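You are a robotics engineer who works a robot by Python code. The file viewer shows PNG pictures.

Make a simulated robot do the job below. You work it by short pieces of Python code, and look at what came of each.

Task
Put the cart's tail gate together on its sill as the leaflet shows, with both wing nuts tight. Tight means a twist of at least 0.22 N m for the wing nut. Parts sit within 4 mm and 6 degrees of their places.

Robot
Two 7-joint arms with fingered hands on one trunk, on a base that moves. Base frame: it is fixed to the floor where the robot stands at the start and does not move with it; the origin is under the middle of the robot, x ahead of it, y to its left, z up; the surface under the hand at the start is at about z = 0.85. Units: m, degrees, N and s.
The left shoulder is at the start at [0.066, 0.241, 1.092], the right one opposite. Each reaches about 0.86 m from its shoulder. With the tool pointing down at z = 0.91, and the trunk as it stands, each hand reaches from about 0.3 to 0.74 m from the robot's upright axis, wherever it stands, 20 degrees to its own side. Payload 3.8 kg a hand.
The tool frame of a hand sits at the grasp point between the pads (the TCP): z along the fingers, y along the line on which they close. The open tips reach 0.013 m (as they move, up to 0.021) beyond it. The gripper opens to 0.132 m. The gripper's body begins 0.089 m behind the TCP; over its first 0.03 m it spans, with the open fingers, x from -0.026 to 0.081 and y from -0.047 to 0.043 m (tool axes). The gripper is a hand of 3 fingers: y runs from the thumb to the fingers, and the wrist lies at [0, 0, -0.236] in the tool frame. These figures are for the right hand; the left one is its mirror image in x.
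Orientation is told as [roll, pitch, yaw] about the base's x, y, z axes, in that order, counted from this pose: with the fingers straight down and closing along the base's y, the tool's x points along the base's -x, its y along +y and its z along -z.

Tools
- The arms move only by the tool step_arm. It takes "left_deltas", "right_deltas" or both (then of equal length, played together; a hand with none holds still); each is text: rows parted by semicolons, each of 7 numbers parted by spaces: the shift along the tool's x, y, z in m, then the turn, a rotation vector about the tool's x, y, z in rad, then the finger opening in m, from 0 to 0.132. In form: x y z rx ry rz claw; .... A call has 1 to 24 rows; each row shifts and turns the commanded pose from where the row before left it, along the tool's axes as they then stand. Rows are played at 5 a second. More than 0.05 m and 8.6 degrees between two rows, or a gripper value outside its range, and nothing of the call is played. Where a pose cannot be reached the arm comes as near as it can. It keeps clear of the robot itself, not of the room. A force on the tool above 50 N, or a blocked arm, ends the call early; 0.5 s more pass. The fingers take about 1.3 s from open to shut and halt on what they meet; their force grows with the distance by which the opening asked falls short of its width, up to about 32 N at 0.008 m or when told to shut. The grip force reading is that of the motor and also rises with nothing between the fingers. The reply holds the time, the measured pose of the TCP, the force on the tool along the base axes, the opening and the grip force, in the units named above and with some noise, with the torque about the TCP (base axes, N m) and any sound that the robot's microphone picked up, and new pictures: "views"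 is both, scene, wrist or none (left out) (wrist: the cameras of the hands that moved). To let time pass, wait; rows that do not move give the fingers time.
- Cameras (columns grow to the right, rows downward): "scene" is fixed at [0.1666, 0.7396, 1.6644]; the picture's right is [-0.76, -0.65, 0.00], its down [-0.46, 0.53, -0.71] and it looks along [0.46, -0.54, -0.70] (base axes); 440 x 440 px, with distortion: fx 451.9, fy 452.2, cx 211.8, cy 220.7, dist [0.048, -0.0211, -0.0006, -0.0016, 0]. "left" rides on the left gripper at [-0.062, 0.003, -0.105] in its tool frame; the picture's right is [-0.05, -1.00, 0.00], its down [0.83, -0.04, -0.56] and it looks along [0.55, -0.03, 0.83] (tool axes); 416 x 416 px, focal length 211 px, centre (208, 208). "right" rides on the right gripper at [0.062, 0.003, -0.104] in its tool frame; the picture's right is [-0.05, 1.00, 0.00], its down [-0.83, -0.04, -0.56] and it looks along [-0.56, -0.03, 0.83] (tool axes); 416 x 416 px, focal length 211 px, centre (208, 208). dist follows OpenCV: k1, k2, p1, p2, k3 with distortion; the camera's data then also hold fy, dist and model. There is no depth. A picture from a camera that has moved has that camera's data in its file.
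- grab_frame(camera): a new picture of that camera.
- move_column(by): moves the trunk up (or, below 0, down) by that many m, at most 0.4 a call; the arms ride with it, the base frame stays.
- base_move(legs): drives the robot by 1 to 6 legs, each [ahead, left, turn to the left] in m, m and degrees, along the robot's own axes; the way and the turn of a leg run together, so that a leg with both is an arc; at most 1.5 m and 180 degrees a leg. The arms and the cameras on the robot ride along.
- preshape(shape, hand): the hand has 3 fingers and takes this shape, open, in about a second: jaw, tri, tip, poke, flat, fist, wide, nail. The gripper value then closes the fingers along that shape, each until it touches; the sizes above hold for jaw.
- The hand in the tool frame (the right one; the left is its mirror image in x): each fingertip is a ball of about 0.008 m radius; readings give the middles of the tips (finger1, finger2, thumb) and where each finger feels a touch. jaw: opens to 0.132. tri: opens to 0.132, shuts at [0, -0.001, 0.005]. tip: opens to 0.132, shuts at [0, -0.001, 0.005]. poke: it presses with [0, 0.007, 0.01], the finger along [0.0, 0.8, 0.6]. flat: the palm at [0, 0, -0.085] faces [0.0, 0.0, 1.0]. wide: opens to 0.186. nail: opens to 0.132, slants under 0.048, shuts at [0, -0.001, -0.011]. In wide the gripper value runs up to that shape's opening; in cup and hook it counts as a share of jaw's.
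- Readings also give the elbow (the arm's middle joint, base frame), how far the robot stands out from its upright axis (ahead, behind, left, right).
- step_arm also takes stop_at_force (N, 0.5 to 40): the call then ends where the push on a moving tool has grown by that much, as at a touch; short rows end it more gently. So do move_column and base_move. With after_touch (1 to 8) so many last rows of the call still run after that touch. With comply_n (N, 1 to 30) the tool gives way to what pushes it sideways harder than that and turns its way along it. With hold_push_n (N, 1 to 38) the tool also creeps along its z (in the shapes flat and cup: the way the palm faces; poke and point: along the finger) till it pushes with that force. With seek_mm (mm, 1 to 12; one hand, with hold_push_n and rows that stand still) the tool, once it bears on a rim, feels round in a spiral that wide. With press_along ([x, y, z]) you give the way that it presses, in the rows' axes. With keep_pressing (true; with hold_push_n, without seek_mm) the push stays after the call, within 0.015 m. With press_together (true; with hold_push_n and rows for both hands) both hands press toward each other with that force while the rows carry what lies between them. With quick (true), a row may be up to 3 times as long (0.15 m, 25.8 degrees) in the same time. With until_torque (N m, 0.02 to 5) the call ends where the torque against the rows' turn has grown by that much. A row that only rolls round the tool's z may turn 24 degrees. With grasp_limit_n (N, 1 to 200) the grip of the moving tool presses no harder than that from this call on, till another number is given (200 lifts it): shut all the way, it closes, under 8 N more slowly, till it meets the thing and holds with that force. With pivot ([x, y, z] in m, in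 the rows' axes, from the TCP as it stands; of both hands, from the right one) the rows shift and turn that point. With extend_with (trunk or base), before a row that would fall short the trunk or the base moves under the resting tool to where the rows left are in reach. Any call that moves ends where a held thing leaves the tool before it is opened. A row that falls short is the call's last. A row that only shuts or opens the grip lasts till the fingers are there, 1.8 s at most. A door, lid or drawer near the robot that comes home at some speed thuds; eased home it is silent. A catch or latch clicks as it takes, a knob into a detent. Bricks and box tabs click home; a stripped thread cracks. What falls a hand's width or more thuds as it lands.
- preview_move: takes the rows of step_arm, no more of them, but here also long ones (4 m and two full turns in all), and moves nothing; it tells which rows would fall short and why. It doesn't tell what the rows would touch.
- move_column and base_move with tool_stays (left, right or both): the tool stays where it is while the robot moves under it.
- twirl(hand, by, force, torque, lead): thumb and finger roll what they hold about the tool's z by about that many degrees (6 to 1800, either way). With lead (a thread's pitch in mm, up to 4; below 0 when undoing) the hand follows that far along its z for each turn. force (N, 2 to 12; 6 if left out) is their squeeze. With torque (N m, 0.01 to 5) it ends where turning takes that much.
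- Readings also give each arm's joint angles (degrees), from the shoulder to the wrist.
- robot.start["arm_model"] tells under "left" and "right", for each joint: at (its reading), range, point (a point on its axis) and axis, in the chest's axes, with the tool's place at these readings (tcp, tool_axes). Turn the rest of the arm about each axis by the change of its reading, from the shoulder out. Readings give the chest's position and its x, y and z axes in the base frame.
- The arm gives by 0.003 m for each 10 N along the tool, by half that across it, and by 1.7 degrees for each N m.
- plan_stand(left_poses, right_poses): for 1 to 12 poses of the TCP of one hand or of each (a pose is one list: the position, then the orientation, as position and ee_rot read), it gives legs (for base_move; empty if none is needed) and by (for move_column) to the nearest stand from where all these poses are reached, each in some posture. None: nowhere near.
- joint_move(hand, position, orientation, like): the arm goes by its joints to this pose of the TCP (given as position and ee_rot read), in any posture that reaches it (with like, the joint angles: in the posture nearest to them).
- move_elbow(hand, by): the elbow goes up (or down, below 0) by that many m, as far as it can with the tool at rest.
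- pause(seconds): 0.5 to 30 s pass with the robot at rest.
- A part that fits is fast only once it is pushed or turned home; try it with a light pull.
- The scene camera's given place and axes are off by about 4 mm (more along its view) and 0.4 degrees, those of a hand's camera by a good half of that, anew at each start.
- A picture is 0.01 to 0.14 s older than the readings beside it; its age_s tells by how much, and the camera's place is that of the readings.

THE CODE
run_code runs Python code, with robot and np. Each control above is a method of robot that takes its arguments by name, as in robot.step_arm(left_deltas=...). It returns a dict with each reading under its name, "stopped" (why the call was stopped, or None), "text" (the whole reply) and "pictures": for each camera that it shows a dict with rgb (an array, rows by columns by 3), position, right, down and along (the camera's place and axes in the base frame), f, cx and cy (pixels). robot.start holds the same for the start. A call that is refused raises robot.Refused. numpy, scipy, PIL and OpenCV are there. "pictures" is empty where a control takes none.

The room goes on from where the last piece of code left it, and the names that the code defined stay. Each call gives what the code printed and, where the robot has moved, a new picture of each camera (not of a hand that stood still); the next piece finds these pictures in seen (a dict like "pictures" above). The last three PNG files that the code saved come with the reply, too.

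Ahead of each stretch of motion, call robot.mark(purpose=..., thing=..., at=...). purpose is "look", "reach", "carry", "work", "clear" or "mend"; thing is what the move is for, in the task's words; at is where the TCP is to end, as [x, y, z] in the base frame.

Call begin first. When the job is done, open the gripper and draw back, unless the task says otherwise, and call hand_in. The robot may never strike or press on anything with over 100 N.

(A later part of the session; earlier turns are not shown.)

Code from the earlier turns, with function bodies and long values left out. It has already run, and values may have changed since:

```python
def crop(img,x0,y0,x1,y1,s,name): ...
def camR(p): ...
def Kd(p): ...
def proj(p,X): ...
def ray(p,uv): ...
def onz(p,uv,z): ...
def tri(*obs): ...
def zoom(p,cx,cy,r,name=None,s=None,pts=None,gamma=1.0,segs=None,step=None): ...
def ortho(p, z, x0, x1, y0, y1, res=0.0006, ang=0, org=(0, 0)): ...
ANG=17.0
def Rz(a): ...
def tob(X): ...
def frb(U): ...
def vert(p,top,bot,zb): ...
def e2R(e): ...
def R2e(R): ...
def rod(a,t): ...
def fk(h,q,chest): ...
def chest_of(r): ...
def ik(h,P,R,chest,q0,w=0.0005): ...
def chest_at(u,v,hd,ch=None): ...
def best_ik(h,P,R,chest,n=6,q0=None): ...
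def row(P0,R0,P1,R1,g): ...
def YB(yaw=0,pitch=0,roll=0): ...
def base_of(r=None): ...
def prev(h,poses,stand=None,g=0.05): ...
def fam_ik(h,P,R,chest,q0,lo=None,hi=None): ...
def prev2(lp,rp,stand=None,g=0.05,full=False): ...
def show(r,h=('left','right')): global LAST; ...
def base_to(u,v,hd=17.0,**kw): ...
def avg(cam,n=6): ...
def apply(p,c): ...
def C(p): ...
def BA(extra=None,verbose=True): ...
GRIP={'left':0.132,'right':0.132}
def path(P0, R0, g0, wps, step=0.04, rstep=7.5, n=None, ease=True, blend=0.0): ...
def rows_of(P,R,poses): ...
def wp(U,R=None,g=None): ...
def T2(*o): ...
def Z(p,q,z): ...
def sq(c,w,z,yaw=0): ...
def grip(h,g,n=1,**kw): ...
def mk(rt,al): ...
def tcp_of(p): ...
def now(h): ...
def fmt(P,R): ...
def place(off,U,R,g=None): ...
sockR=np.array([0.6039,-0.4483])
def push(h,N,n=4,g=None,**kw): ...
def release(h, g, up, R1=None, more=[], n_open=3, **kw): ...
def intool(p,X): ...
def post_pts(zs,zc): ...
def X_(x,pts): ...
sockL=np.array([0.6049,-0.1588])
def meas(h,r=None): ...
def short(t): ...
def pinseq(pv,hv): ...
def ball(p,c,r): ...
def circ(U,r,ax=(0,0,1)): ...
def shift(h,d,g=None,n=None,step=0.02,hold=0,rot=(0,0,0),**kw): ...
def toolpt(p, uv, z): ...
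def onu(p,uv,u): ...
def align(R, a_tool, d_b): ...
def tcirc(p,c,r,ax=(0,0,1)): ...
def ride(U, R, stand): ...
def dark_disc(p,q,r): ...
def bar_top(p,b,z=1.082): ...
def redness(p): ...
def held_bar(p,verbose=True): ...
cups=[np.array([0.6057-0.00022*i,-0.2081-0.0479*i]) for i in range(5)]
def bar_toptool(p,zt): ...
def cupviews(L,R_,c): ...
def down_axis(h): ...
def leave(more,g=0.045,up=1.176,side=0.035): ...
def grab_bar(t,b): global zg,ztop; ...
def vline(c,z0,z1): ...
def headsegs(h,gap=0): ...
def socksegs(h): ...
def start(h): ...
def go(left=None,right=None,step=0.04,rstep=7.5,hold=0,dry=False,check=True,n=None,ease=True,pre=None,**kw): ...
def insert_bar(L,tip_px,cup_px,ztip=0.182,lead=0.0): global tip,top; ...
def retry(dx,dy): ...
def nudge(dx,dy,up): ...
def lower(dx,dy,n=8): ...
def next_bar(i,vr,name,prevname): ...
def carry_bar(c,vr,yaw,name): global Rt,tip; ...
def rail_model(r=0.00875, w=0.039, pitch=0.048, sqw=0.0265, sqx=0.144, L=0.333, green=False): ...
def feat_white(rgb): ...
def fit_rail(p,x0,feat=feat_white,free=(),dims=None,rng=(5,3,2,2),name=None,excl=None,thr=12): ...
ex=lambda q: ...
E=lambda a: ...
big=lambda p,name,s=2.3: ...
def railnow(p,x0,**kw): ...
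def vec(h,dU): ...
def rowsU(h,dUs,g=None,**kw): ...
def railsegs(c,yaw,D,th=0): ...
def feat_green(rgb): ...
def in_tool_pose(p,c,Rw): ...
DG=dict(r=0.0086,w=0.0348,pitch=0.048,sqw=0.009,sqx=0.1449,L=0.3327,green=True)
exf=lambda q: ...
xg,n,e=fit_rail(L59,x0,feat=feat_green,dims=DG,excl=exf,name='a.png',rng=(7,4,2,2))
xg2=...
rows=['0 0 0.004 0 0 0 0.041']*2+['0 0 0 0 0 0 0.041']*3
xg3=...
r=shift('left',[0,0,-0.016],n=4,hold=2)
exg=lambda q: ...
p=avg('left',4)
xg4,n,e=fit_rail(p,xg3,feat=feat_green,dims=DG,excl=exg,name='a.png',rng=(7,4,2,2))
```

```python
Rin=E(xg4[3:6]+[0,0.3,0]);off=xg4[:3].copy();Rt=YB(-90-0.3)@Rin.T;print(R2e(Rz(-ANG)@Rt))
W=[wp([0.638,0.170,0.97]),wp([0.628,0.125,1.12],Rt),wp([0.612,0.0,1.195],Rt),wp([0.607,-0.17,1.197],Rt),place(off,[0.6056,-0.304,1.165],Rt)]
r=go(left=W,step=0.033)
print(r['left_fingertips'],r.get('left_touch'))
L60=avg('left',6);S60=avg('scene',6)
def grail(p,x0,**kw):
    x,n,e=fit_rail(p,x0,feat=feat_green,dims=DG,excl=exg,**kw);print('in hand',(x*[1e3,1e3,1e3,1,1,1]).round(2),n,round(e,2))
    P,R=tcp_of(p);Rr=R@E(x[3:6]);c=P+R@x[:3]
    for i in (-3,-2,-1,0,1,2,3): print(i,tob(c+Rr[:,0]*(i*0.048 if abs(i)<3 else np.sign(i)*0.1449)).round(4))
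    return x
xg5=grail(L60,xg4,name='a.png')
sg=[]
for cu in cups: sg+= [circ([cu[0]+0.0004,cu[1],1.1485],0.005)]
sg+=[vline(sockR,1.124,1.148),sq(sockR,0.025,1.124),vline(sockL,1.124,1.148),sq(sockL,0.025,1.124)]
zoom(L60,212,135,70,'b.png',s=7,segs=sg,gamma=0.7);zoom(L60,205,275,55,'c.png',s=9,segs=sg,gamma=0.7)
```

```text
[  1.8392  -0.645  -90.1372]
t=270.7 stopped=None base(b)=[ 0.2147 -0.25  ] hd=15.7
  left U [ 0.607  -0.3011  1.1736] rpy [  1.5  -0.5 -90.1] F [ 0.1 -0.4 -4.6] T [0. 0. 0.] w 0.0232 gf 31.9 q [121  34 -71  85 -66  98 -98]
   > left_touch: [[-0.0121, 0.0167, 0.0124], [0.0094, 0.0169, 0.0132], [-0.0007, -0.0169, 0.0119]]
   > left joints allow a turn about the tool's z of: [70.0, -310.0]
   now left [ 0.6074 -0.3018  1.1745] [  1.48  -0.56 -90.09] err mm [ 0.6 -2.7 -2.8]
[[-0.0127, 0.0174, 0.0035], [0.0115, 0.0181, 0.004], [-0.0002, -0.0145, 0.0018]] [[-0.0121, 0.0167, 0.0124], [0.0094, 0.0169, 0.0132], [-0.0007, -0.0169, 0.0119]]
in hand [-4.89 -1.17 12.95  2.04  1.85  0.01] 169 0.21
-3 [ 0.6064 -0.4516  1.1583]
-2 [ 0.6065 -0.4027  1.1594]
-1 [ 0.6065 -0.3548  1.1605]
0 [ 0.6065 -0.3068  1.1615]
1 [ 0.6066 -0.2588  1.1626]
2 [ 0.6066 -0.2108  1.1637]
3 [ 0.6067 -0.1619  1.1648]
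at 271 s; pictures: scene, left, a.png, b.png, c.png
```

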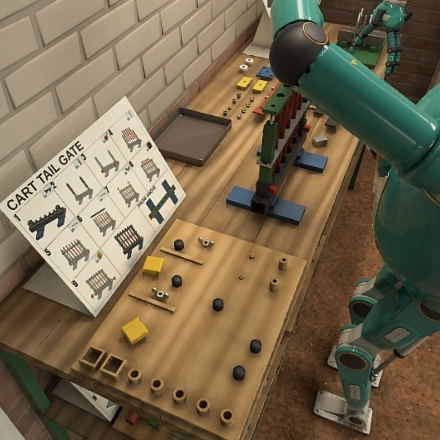

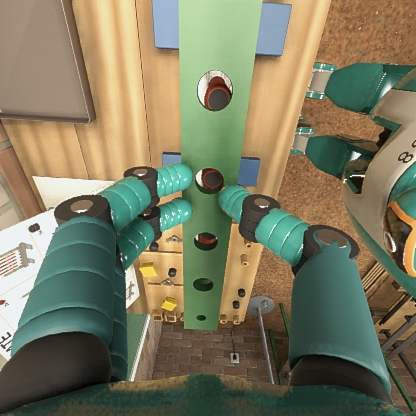

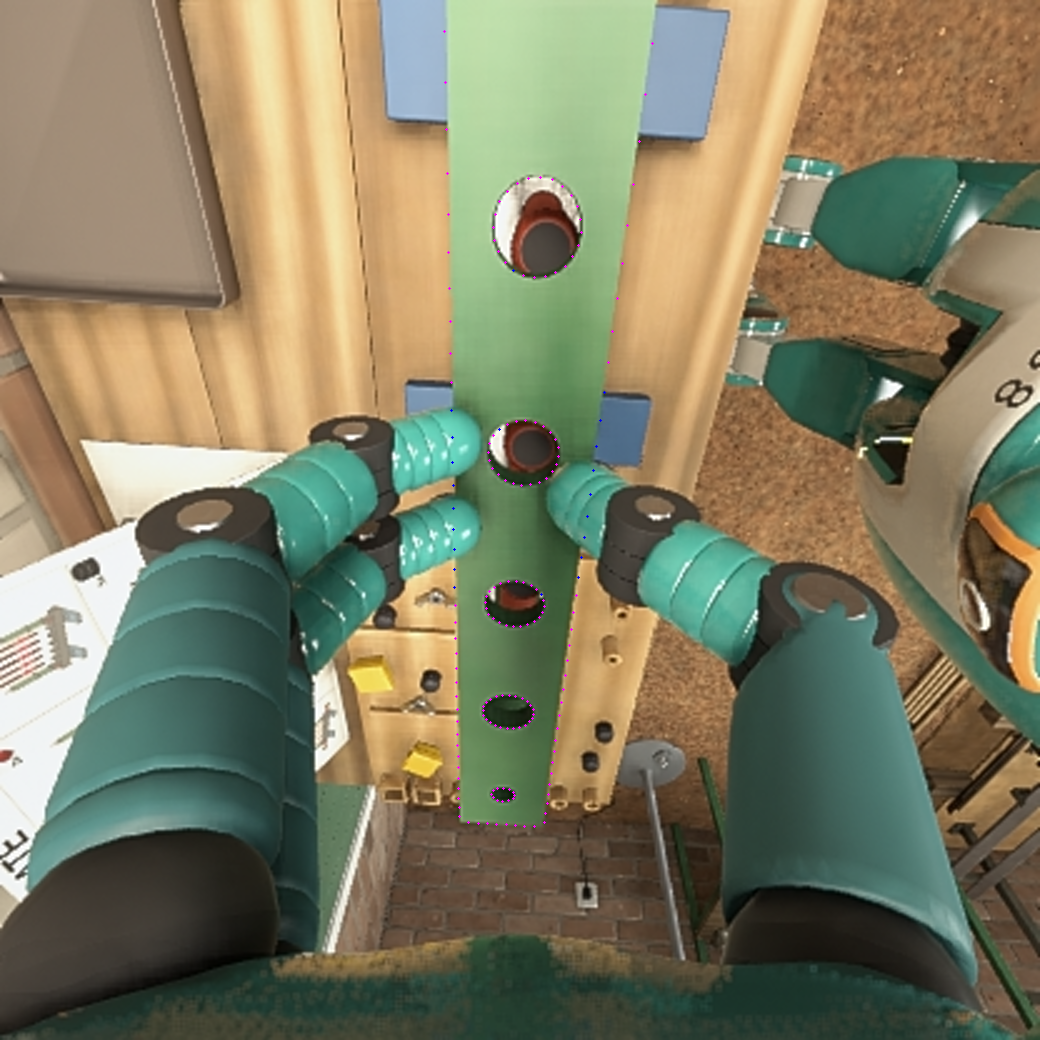

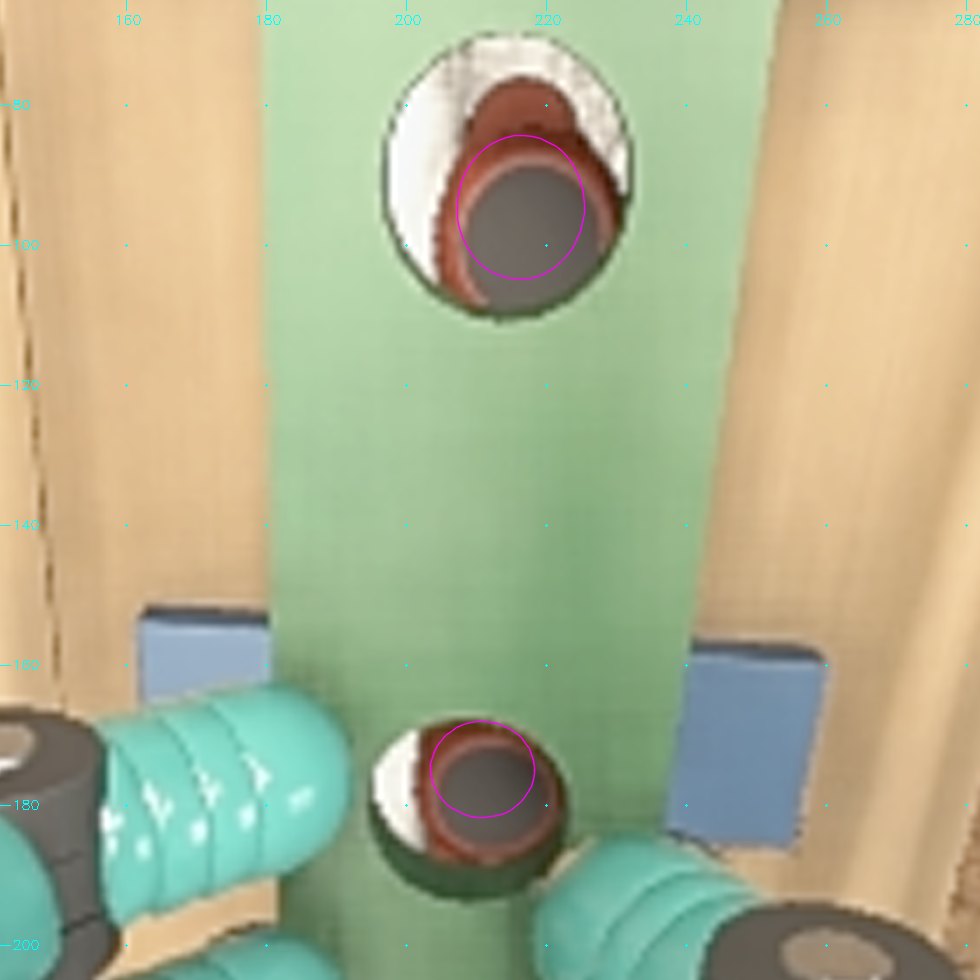

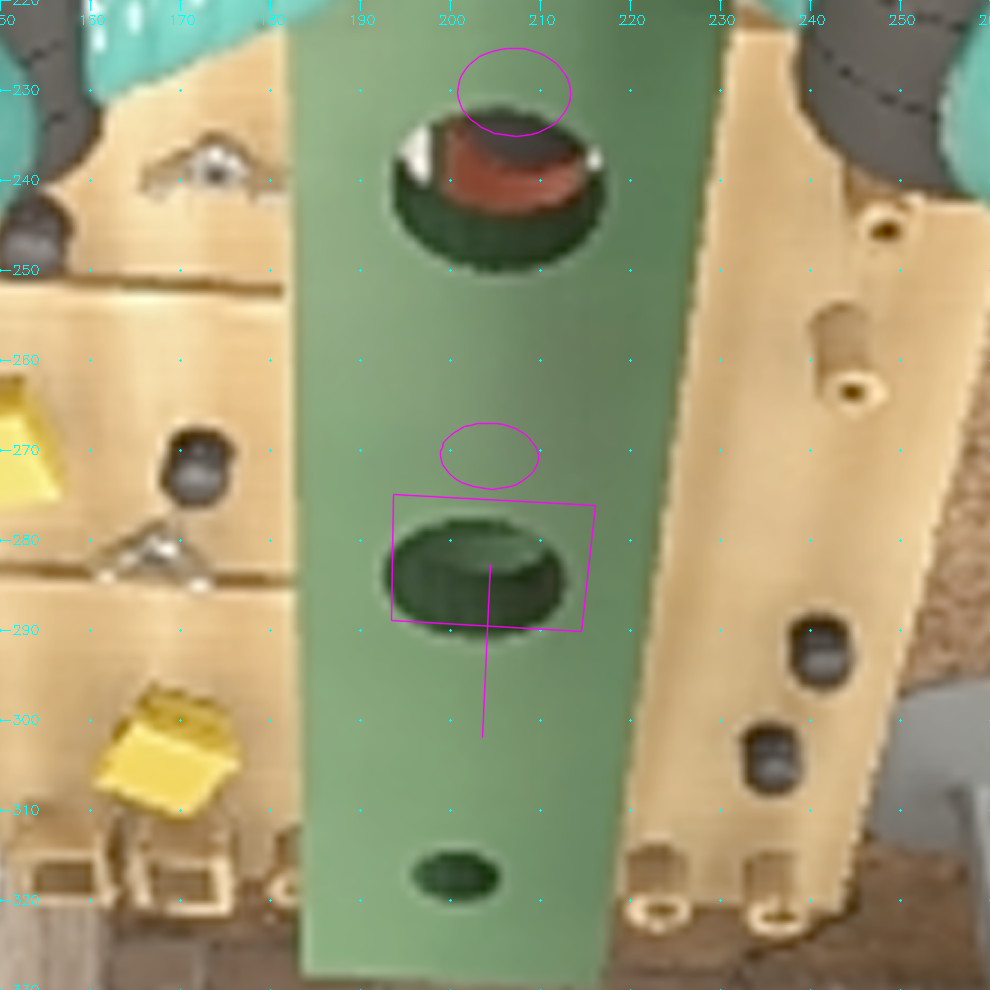

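```python
b4=Z(L60,(217.9,99.0),1.1485);b3=Z(L60,(212.3,177.2),1.1485);b2=Z(L60,(208.2,233.0),1.1485);print(b4,b3,b2)
for z in (1.147,1.15): print(Z(L60,(217.9,99.0),z),Z(L60,(212.3,177.2),z))
zoom(S60,280,100,35,'c.png',s=14,gamma=0.7)
```

```text
[ 0.6043 -0.3503  1.1485] [ 0.6044 -0.3035  1.1485] [ 0.6047 -0.255   1.1485]
[ 0.6042 -0.3502  1.147 ] [ 0.6044 -0.3028  1.147 ]
[ 0.6043 -0.3505  1.15  ] [ 0.6045 -0.3042  1.15  ]
at 271 s; pictures: c.png
```

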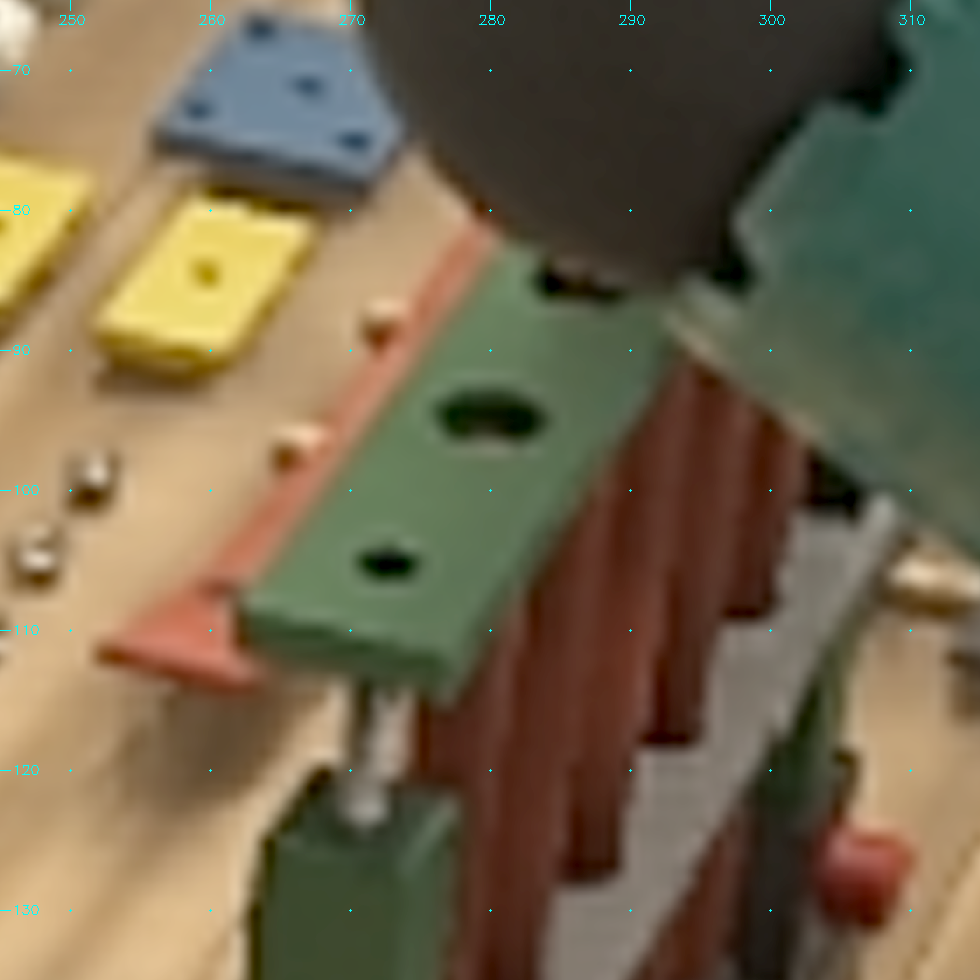

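```python
Rin=E(xg5[3:6]);off=xg5[:3].copy();Rt=YB(-90-0.22)@Rin.T
r=go(left=[place(off,[0.6045,-0.3030,1.1605],Rt)],n=2)
L61=avg('left',6);S61=avg('scene',6);xg6=grail(L61,xg5)
zoom(L61,212,135,70,'b.png',s=7,gamma=0.7);zoom(L61,205,275,55,'a.png',s=9,segs=sg,gamma=0.7);zoom(S61,280,105,25,'c.png',s=18,gamma=0.7)
```

```text
t=271.6 stopped=None base(b)=[ 0.2147 -0.25  ] hd=15.7
  left U [ 0.6059 -0.2966  1.1731] rpy [  2.4  -1.9 -90.5] F [ 0.4 -0.3 -5.6] T [ 0.02 -0.01 -0.02] w 0.0232 gf 32.0 q [120  36 -71  88 -66  97 -98]
   > left_touch: [[-0.0117, 0.0175, 0.0123], [0.0102, 0.0173, 0.0123], [-0.0002, -0.0169, 0.0116]]
   > left joints allow a turn about the tool's z of: [80.0, -320.0]
   now left [ 0.605  -0.2959  1.1732] [  2.26  -1.83 -90.49] err mm [-0.2  1.8 -0.1]
in hand [-4.05 -1.2  14.22  2.26  2.37  0.03] 169 0.19
-3 [ 0.6033 -0.4453  1.1578]
-2 [ 0.6036 -0.3964  1.1582]
-1 [ 0.604  -0.3484  1.1587]
0 [ 0.6043 -0.3004  1.1591]
1 [ 0.6047 -0.2524  1.1596]
2 [ 0.6051 -0.2044  1.16  ]
3 [ 0.6054 -0.1555  1.1605]
at 272 s; pictures: scene, left, b.png, a.png, c.png
```

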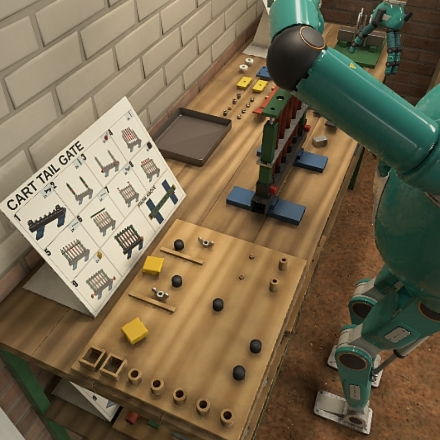

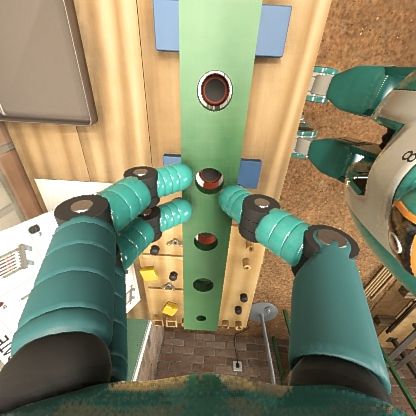

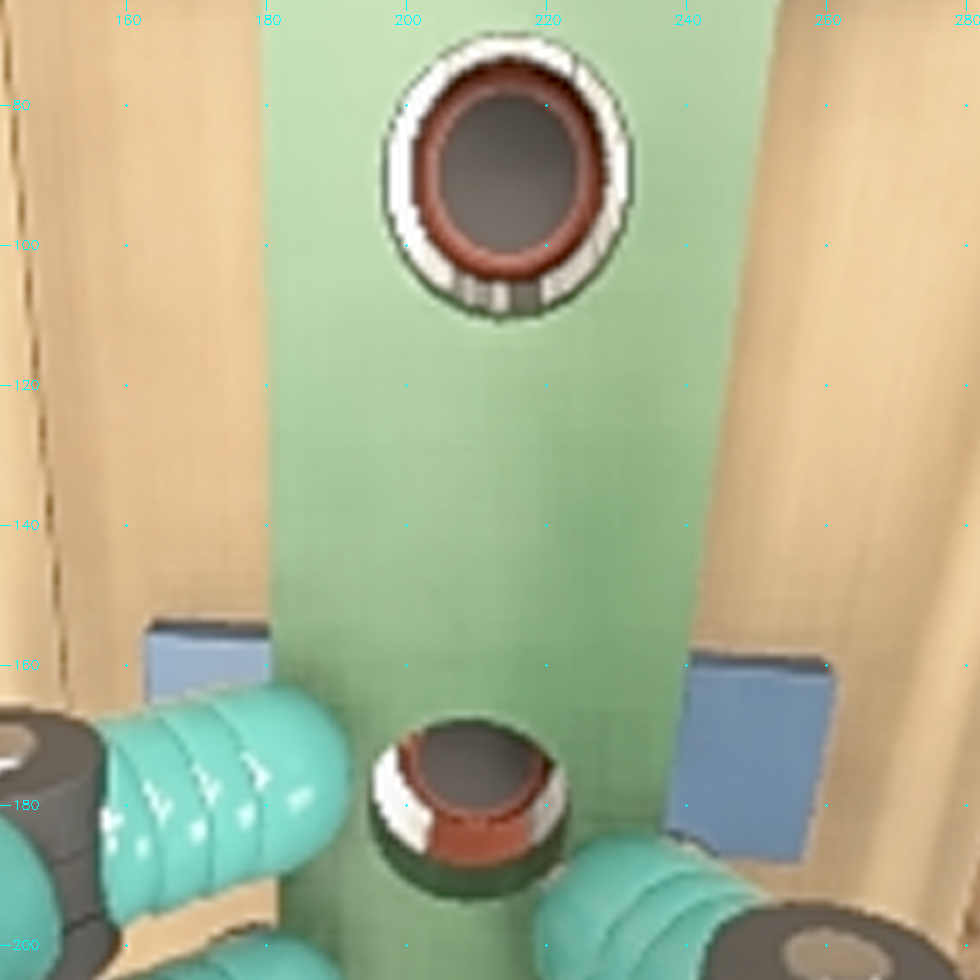

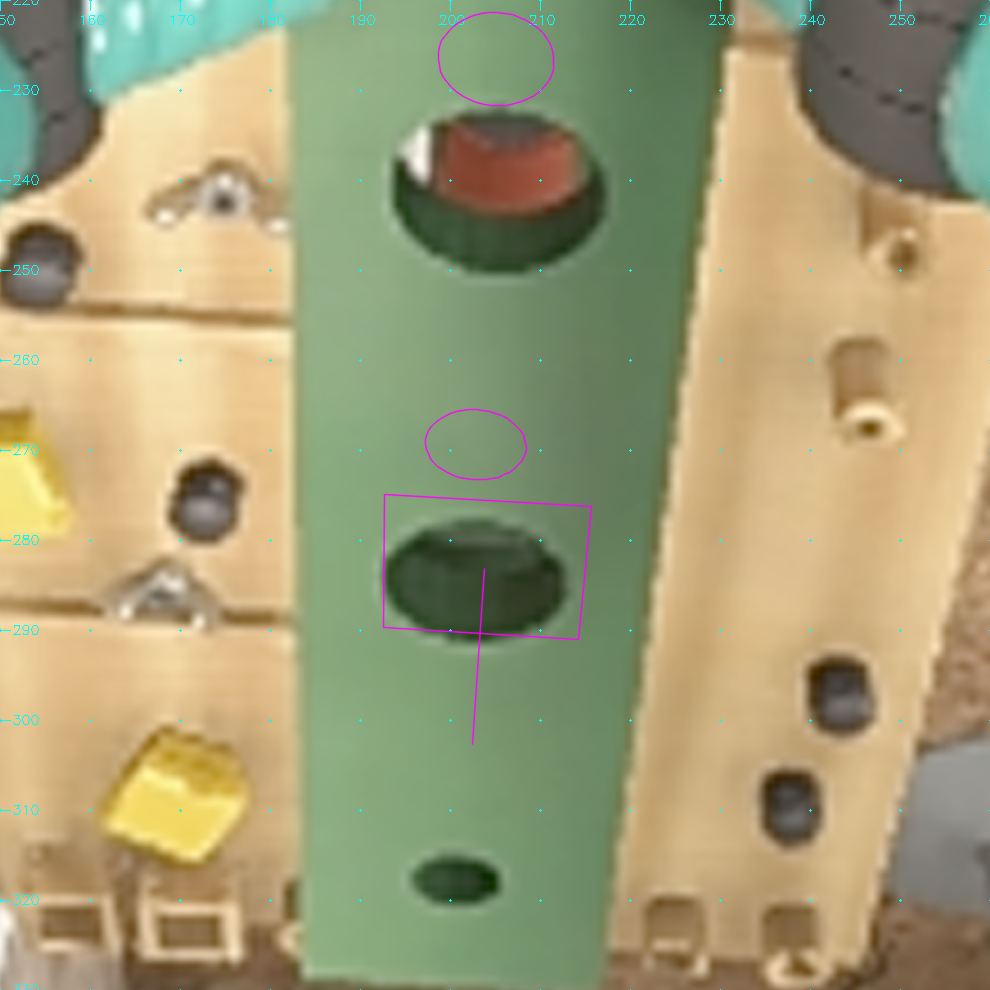

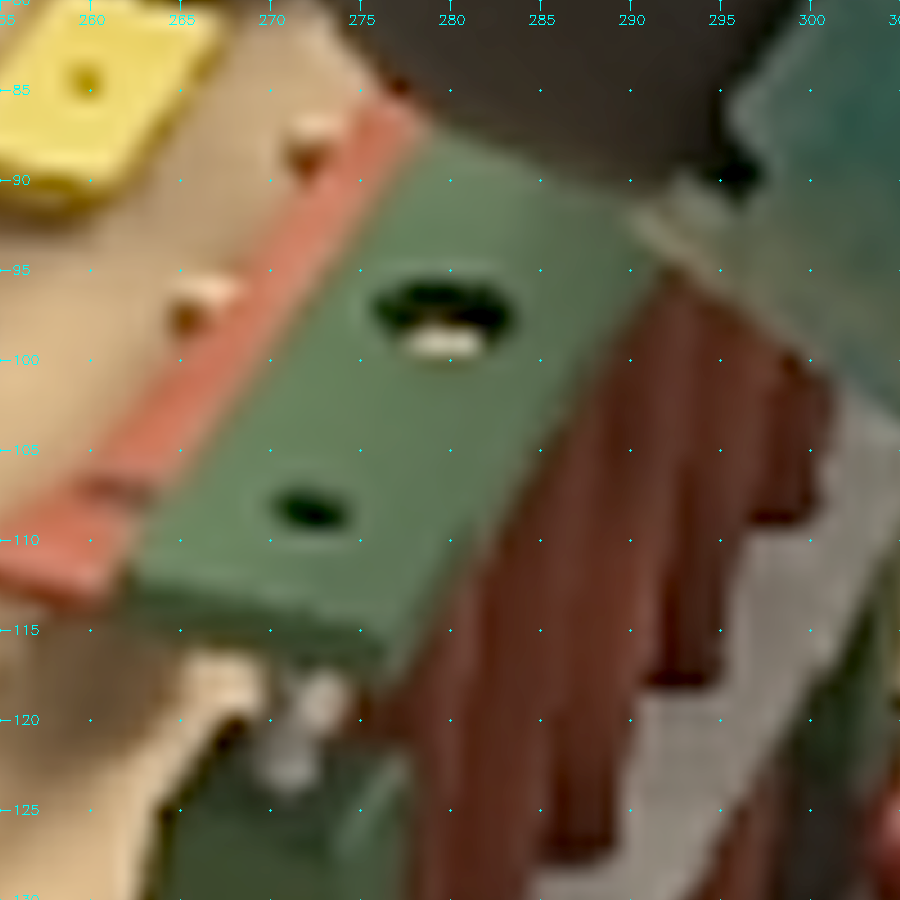

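```python
P,R=tcp_of(L61)
for xx in (xg5,xg4):
    Rr=R@E(xx[3:6]);c=P+R@xx[:3];print([tob(c+Rr[:,0]*a).round(4) for a in (-0.1449,-0.048,0,0.048,0.1449)])
print(Z(L61,(214.7,90.0),1.1485),Z(L61,(210.3,174.3),1.1485),Z(L61,(206,230.3),1.1485))
print(Z(L61,(214.5,90.3),1.160),Z(L61,(209.0,180.5),1.1605),Z(L61,(205.4,241.2),1.161),Z(L61,(200.7,317.8),1.1615))
zoom(L61,210,176,18,'a.png',s=26,gamma=0.7,segs=[circ(Z(L61,(210.3,174.3),1.1485),0.0055)])
zoom(L61,214,90,24,'b.png',s=20,gamma=0.7,segs=[circ(Z(L61,(214.7,90.0),1.1485),0.0055)])
```

```text
[array([ 0.6032, -0.4461,  1.1604]), array([ 0.604 , -0.3492,  1.1604]), array([ 0.6043, -0.3012,  1.1604]), array([ 0.6047, -0.2532,  1.1604]), array([ 0.6054, -0.1563,  1.1604])]
[array([ 0.6022, -0.446 ,  1.1648]), array([ 0.6033, -0.3491,  1.1623]), array([ 0.6039, -0.3011,  1.1611]), array([ 0.6044, -0.2531,  1.1598]), array([ 0.6056, -0.1563,  1.1573])]
[ 0.6039 -0.3493  1.1485] [ 0.6039 -0.3007  1.1485] [ 0.6048 -0.2541  1.1485]
[ 0.6039 -0.3497  1.16  ] [ 0.6043 -0.3017  1.1605] [ 0.6047 -0.2539  1.161 ] [ 0.6055 -0.1575  1.1615]
at 272 s; pictures: a.png, b.png
```

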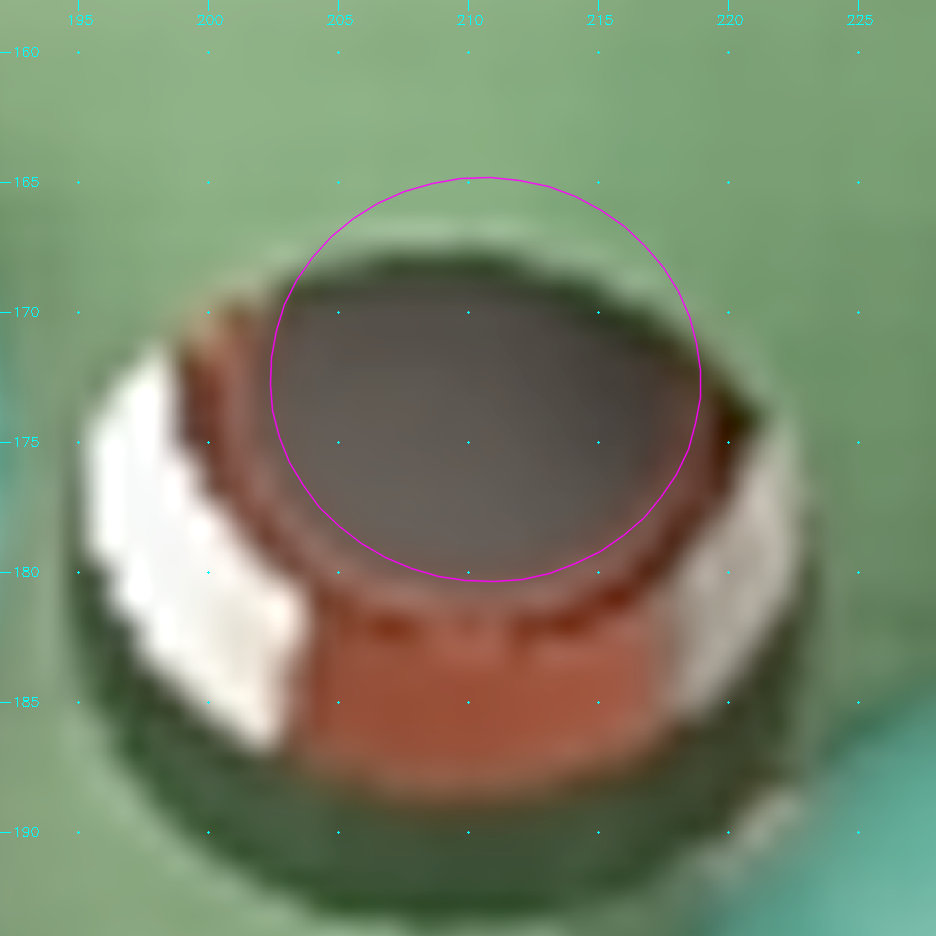

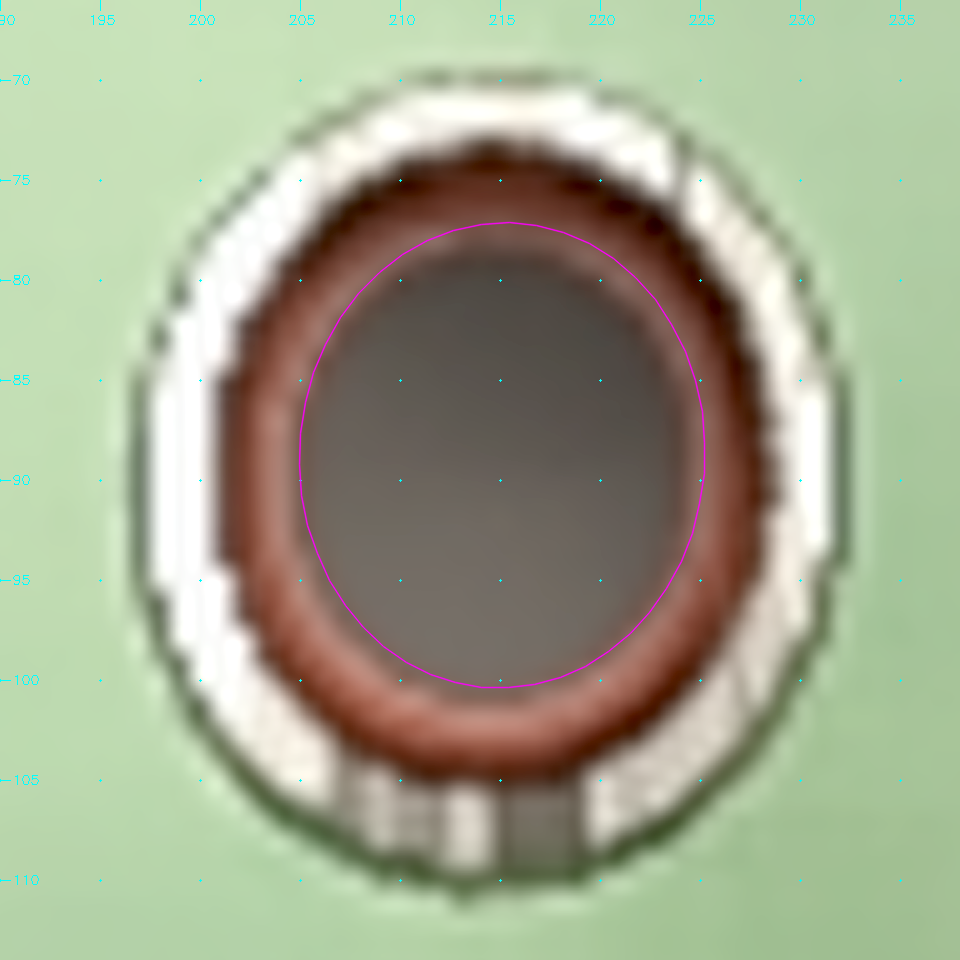

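```python
r=rowsU('left',[[0,0,-0.002]]*4+[[0,0,-0.0035]]*7,stop_at_force=4.5)
print(r['left_fingertips'])
L62=avg('left',6);S62=avg('scene',6)
big(L62,'a.png');zoom(S62,280,105,30,'c.png',s=15,gamma=0.7)
```

```text
t=274.4 stopped=stopped in row 11 (left hand): the force on the tool changed by as much as was asked; the commanded pose now lies on the row's line, as far along as the tool got base(b)=[ 0.2147 -0.25  ] hd=15.7
  left U [ 0.6042 -0.2956  1.1454] rpy [  2.3  -1.9 -90.5] F [-1.2  0.3 -5.1] T [ 0.03 -0.01  0.01] w 0.0232 gf 32.2 q [118  36 -72  91 -68  94 -96]
   > left_touch: [[-0.0139, 0.0168, 0.0134], [0.01, 0.0168, 0.0128], [-0.0009, -0.0177, 0.0118]]
   > left joints allow a turn about the tool's z of: [80.0, -320.0]
   > stopped in row 11 (left hand): the force on the tool changed by as much as was asked; the commanded pose now lies on the row's line, as far along as the tool got
   now [ 0.6055 -0.2953  1.1457] [  2.18  -1.9  -90.41]
[[-0.0127, 0.0174, 0.0035], [0.0115, 0.0181, 0.004], [-0.0002, -0.0145, 0.0018]]
at 274 s; pictures: scene, left, a.png, c.png
```

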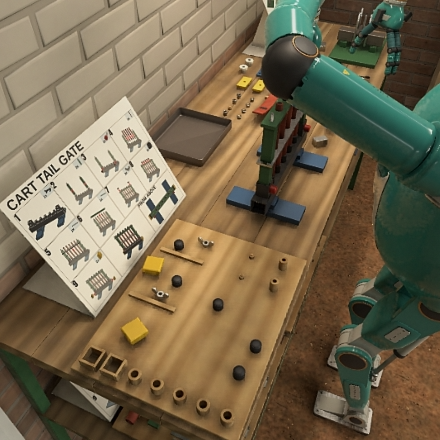

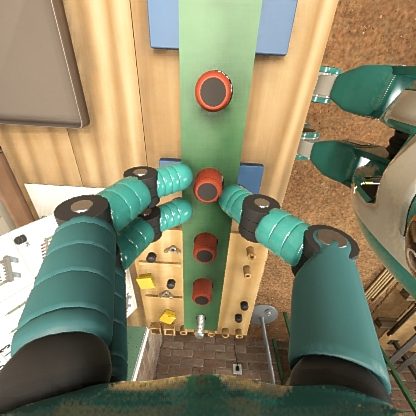

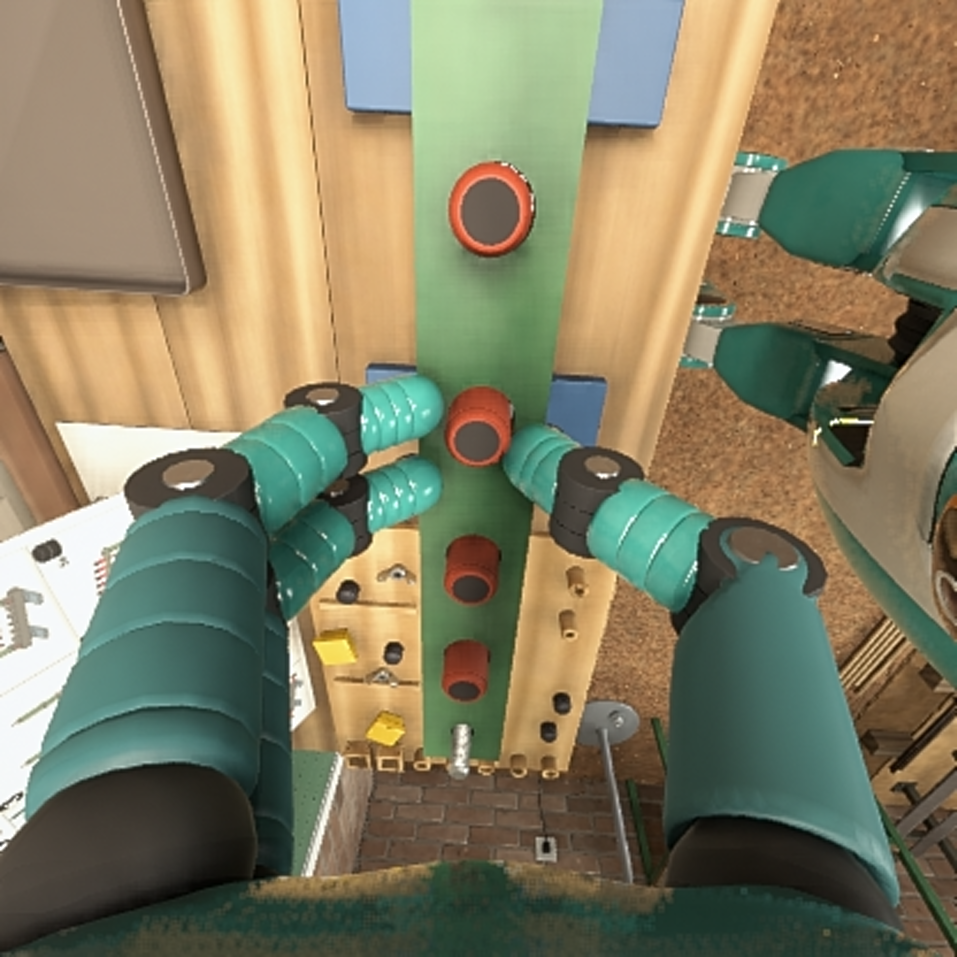

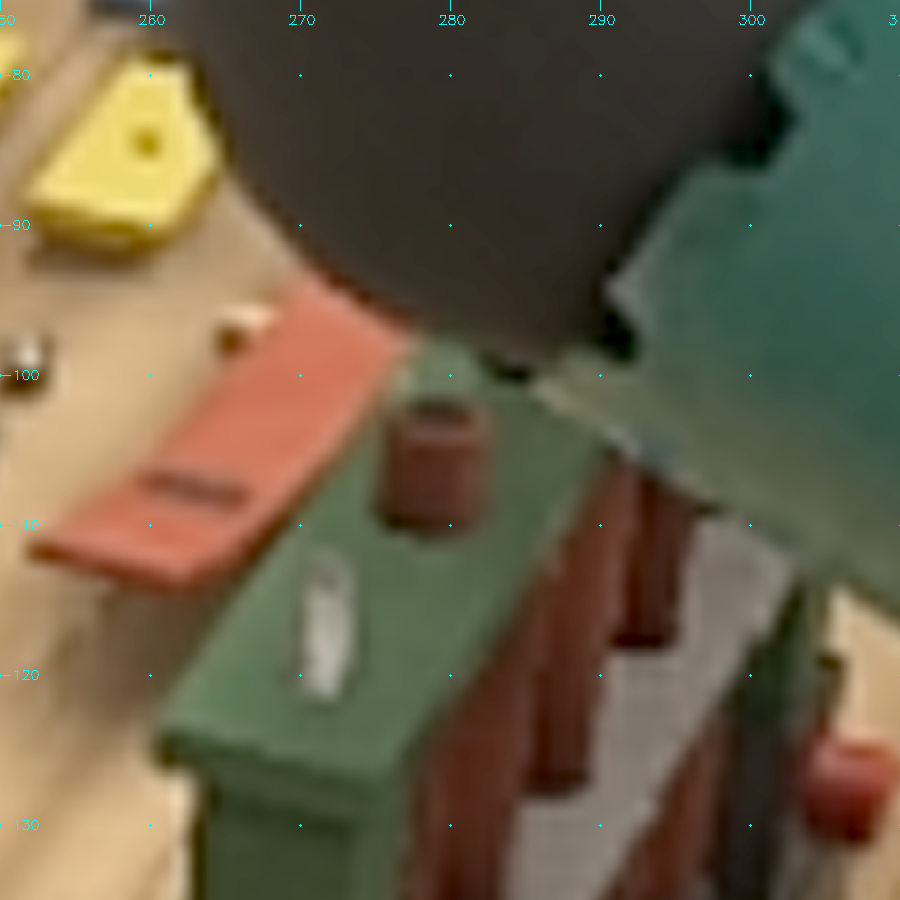

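```python
Lg=p
zoom(Lg,88,184,32,'a.png',s=15)
zoom(L62,200,326,16,'b.png',s=28)
print(fmt(*tcp_of(Lg)))
a=T2((Lg,(95.5,186)),(L62,(166.5,293.5)));print(a)
for nm in ['L1','L2','L3','L4','L5','L6','L8','L9','L10','L12','L13','L14','L15','L16','L17','L18','L19','L20','L21','L22','L23','L24','L25','L26','L27','L28','L29','L30','L31','L32','L33','L34','L35','L36','L37','L38','L43','L44','L45','L46','L47','L48','L49','L50','L51','L52']:
    q=globals()[nm];q.setdefault('cam','left')
    for k,U in (('n1',[0.6864,0.0045,0.872]),('n2',[0.7135,0.1797,0.872])):
        X=frb(U);d=np.linalg.norm(X-np.array(q['position']));px=proj(C(q),X)[0]
        if (X-np.array(q['position']))@np.array(q['along'])>0 and 10<px[0]<406 and 10<px[1]<370 and d<0.27: print(nm,k,px.round(),round(d,3))
```

```text
[0.6397 0.1736 0.8919] [  0.29   0.28 -90.18]
(array([0.7132, 0.1805, 0.8697]), [array([ 1.2, -0.6]), array([-0.2,  0.2])])
at 274 s; pictures: a.png, b.png
```

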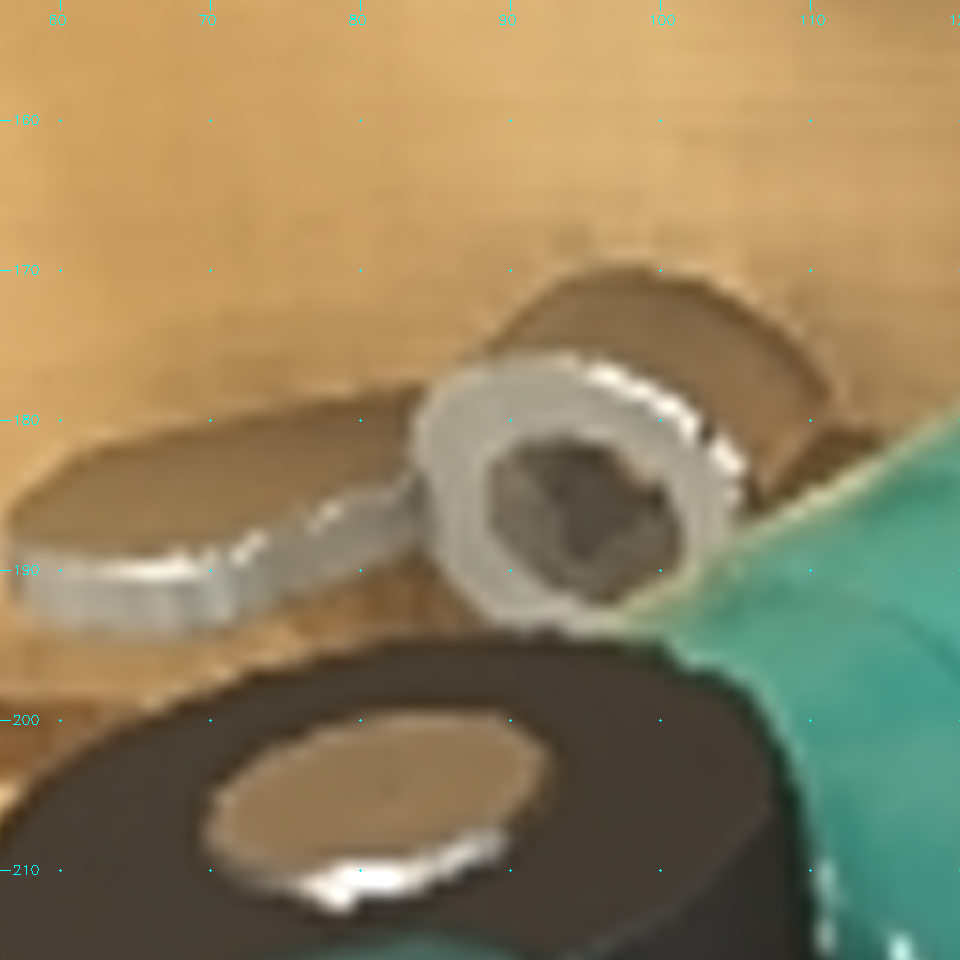

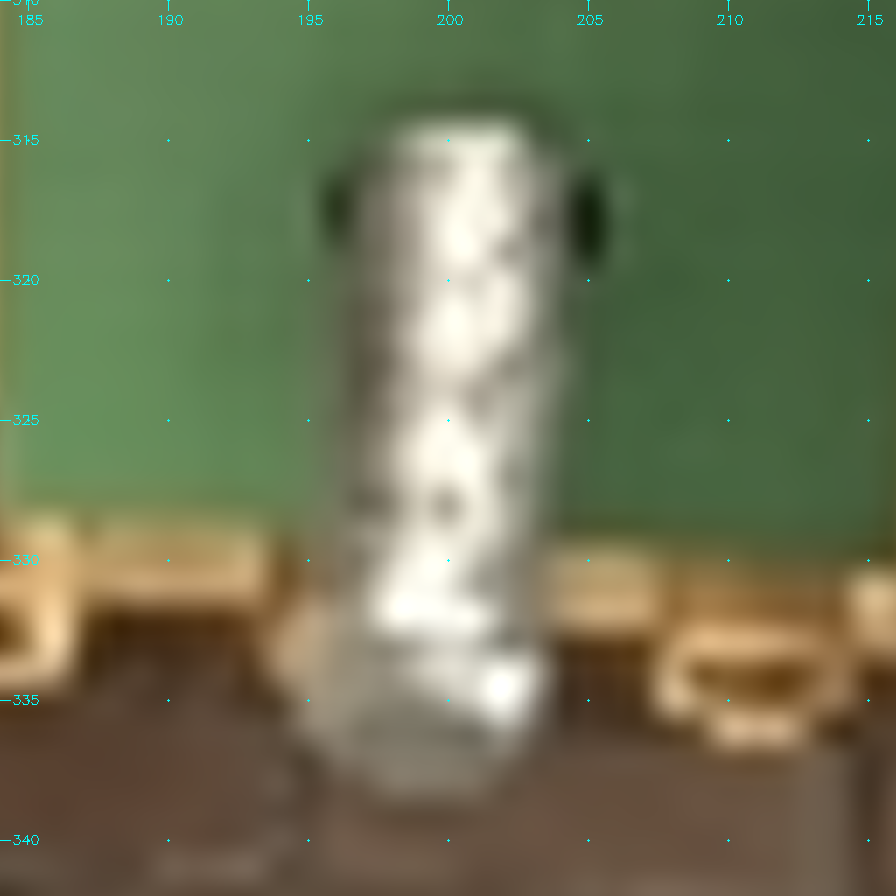

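```python
zb=0.8612
for h in (0.008,0.010,0.012): print(h,Z(Lg,(95,186.6),zb+h))
print('bottom far edge',Z(Lg,(99,169.6),zb),Z(Lg,(111.3,178),zb))
c=Z(Lg,(95,186.6),zb+0.0095)
def onv(p,uv,v):
    o,d=ray(C(p),uv);o=tob(o);d=tob(d);return o+d*(v-o[1])/d[1]
for q in [(84,177.8),(72,179.6),(62,182.5),(56.8,187),(58,188.8),(66,190),(72,188),(78,185.5),(83,183.6)]:
    print(q,((onv(Lg,q,c[1]-0.0015)-[c[0],c[1],zb])*1000).round(1))
print('other face top',((onv(Lg,(66,194.4),c[1]+0.0015)-[c[0],c[1],zb])*1000).round(1))
zoom(Lg,88,184,32,'a.png',s=15,segs=[circ(c,0.007),circ(c,0.004),circ([c[0],c[1],zb],0.008)])
zoom(Lg,50,200,45,'b.png',s=10)
```

```text
0.008 [0.7148 0.1818 0.8692]
0.01 [0.7137 0.1806 0.8712]
0.012 [0.7125 0.1795 0.8732]
bottom far edge [0.7135 0.1729 0.8612] [0.7064 0.1788 0.8612]
(84, 177.8) [11.2 -1.5  0.5]
(72, 179.6) [17.6 -1.5  4. ]
(62, 182.5) [21.6 -1.5  8.7]
(56.8, 187) [21.4 -1.5 14.9]
(58, 188.8) [19.3 -1.5 17. ]
(66, 190) [13.8 -1.5 18.1]
(72, 188) [11.6 -1.5 15.3]
(78, 185.5) [ 9.6 -1.5 11.7]
(83, 183.6) [ 7.8 -1.5  8.9]
other face top [14.5  1.5 18.5]
at 274 s; pictures: a.png, b.png
```

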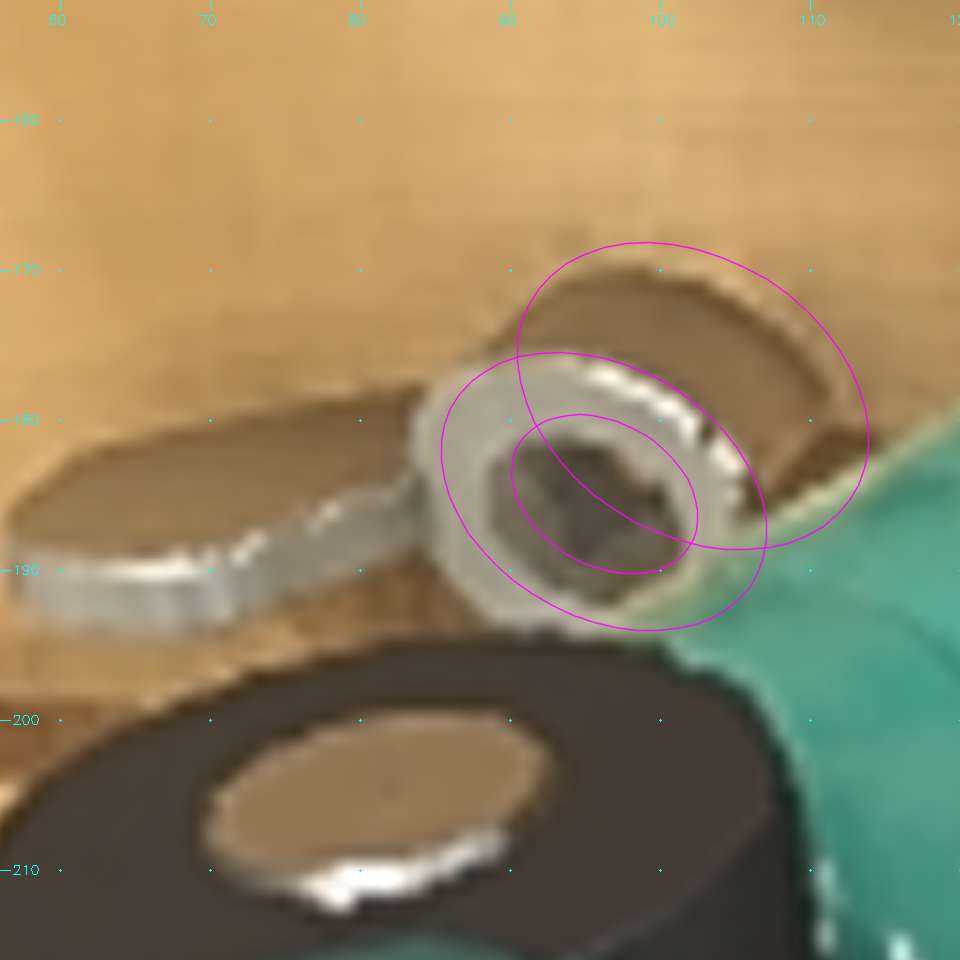

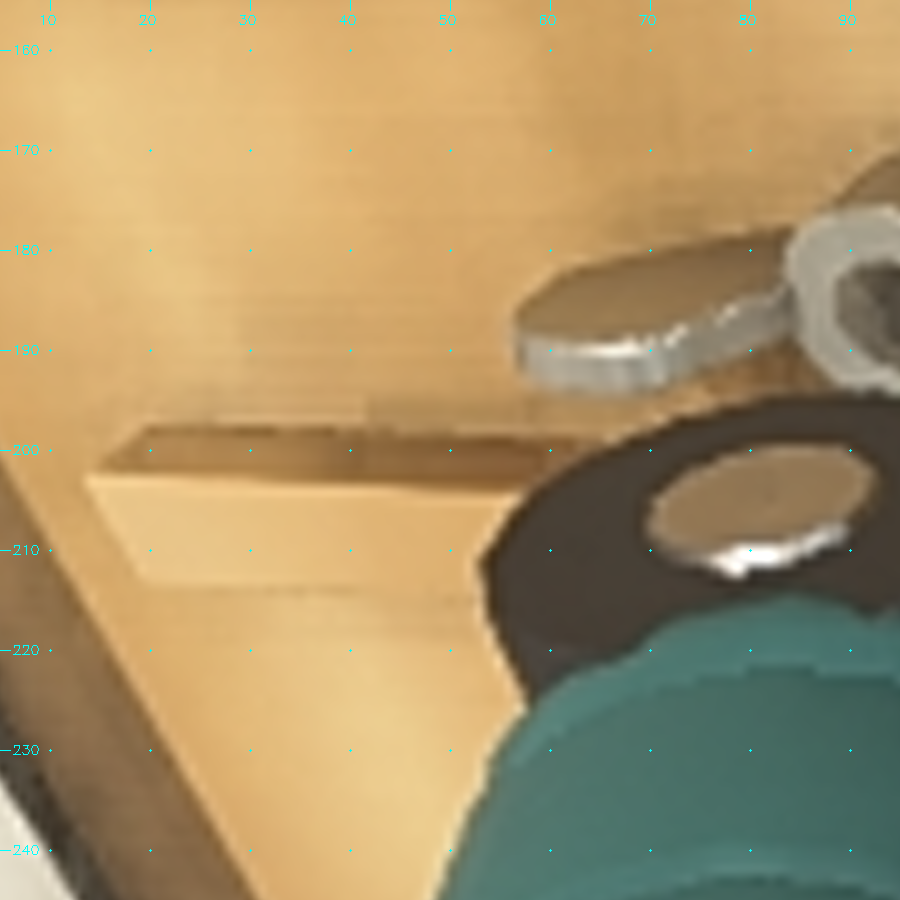

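```python
robot.mark(purpose="clear",thing="top rail",at=[float(a) for a in frb([0.606,-0.29,1.18])])
R=now('left')[1];dn=R.T@np.array([0,0,-1.])
rows=['0 0 0 0 0 0 0.036']+['%.5f %.5f %.5f 0 0 0 0.036'%tuple(-dn*d) for d in (0.012,0.022)]
r=robot.step_arm(left_deltas='; '.join(rows));GRIP['left']=0.036;show(r,'left')
L63=avg('left',4)
n1=np.array([0.6864,0.0045]);n2=np.array([0.7137,0.1806])
robot.mark(purpose="reach",thing="wing nut",at=[float(a) for a in frb([0.6864,0.002,0.877])])
W=[wp([0.625,-0.17,1.185],YB(-55),0.03),wp([0.665,-0.035,1.10],YB(-20),0.026),wp([0.684,0.0,0.98],YB(-3),0.024),wp([0.6864,0.002,0.903],YB(0),0.024)]
r=go(left=W,step=0.045,rstep=8.3)
L64=avg('left',6);S64=avg('scene',6)
big(L64,'a.png');zoom(L64,208,150,45,'b.png',s=11);zoom(S64,285,105,45,'c.png',s=10,gamma=0.7)
```

```text
t=276.1 stopped=None base(b)=[ 0.2147 -0.25  ] hd=15.7
  left U [ 0.6031 -0.2945  1.1799] rpy [  2.3  -1.9 -90.5] F [ 0.3  0.1 -0.1] T [ 0.03  0.   -0.01] w 0.0364 gf 0.1 q [121  36 -70  87 -66  98 -98]
   > left joints allow a turn about the tool's z of: [80.0, -320.0]
t=279.5 stopped=None base(b)=[ 0.2147 -0.25  ] hd=15.7
  left U [0.6844 0.0028 0.9035] rpy [0.3 0.3 0. ] F [ 0.2 -0.8  0.2] T [ 0.02  0.   -0.04] w 0.024 gf 0.1 q [ 91  68 -92 100 -84  71 -39]
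   > left joints allow a turn about the tool's z of: [130.0, -210.0]
   now left [0.6836 0.003  0.9027] [ 0.4   0.29 -0.01] err mm [-2.8  1.  -0.3]
at 280 s; pictures: scene, left, a.png, b.png, c.png
```

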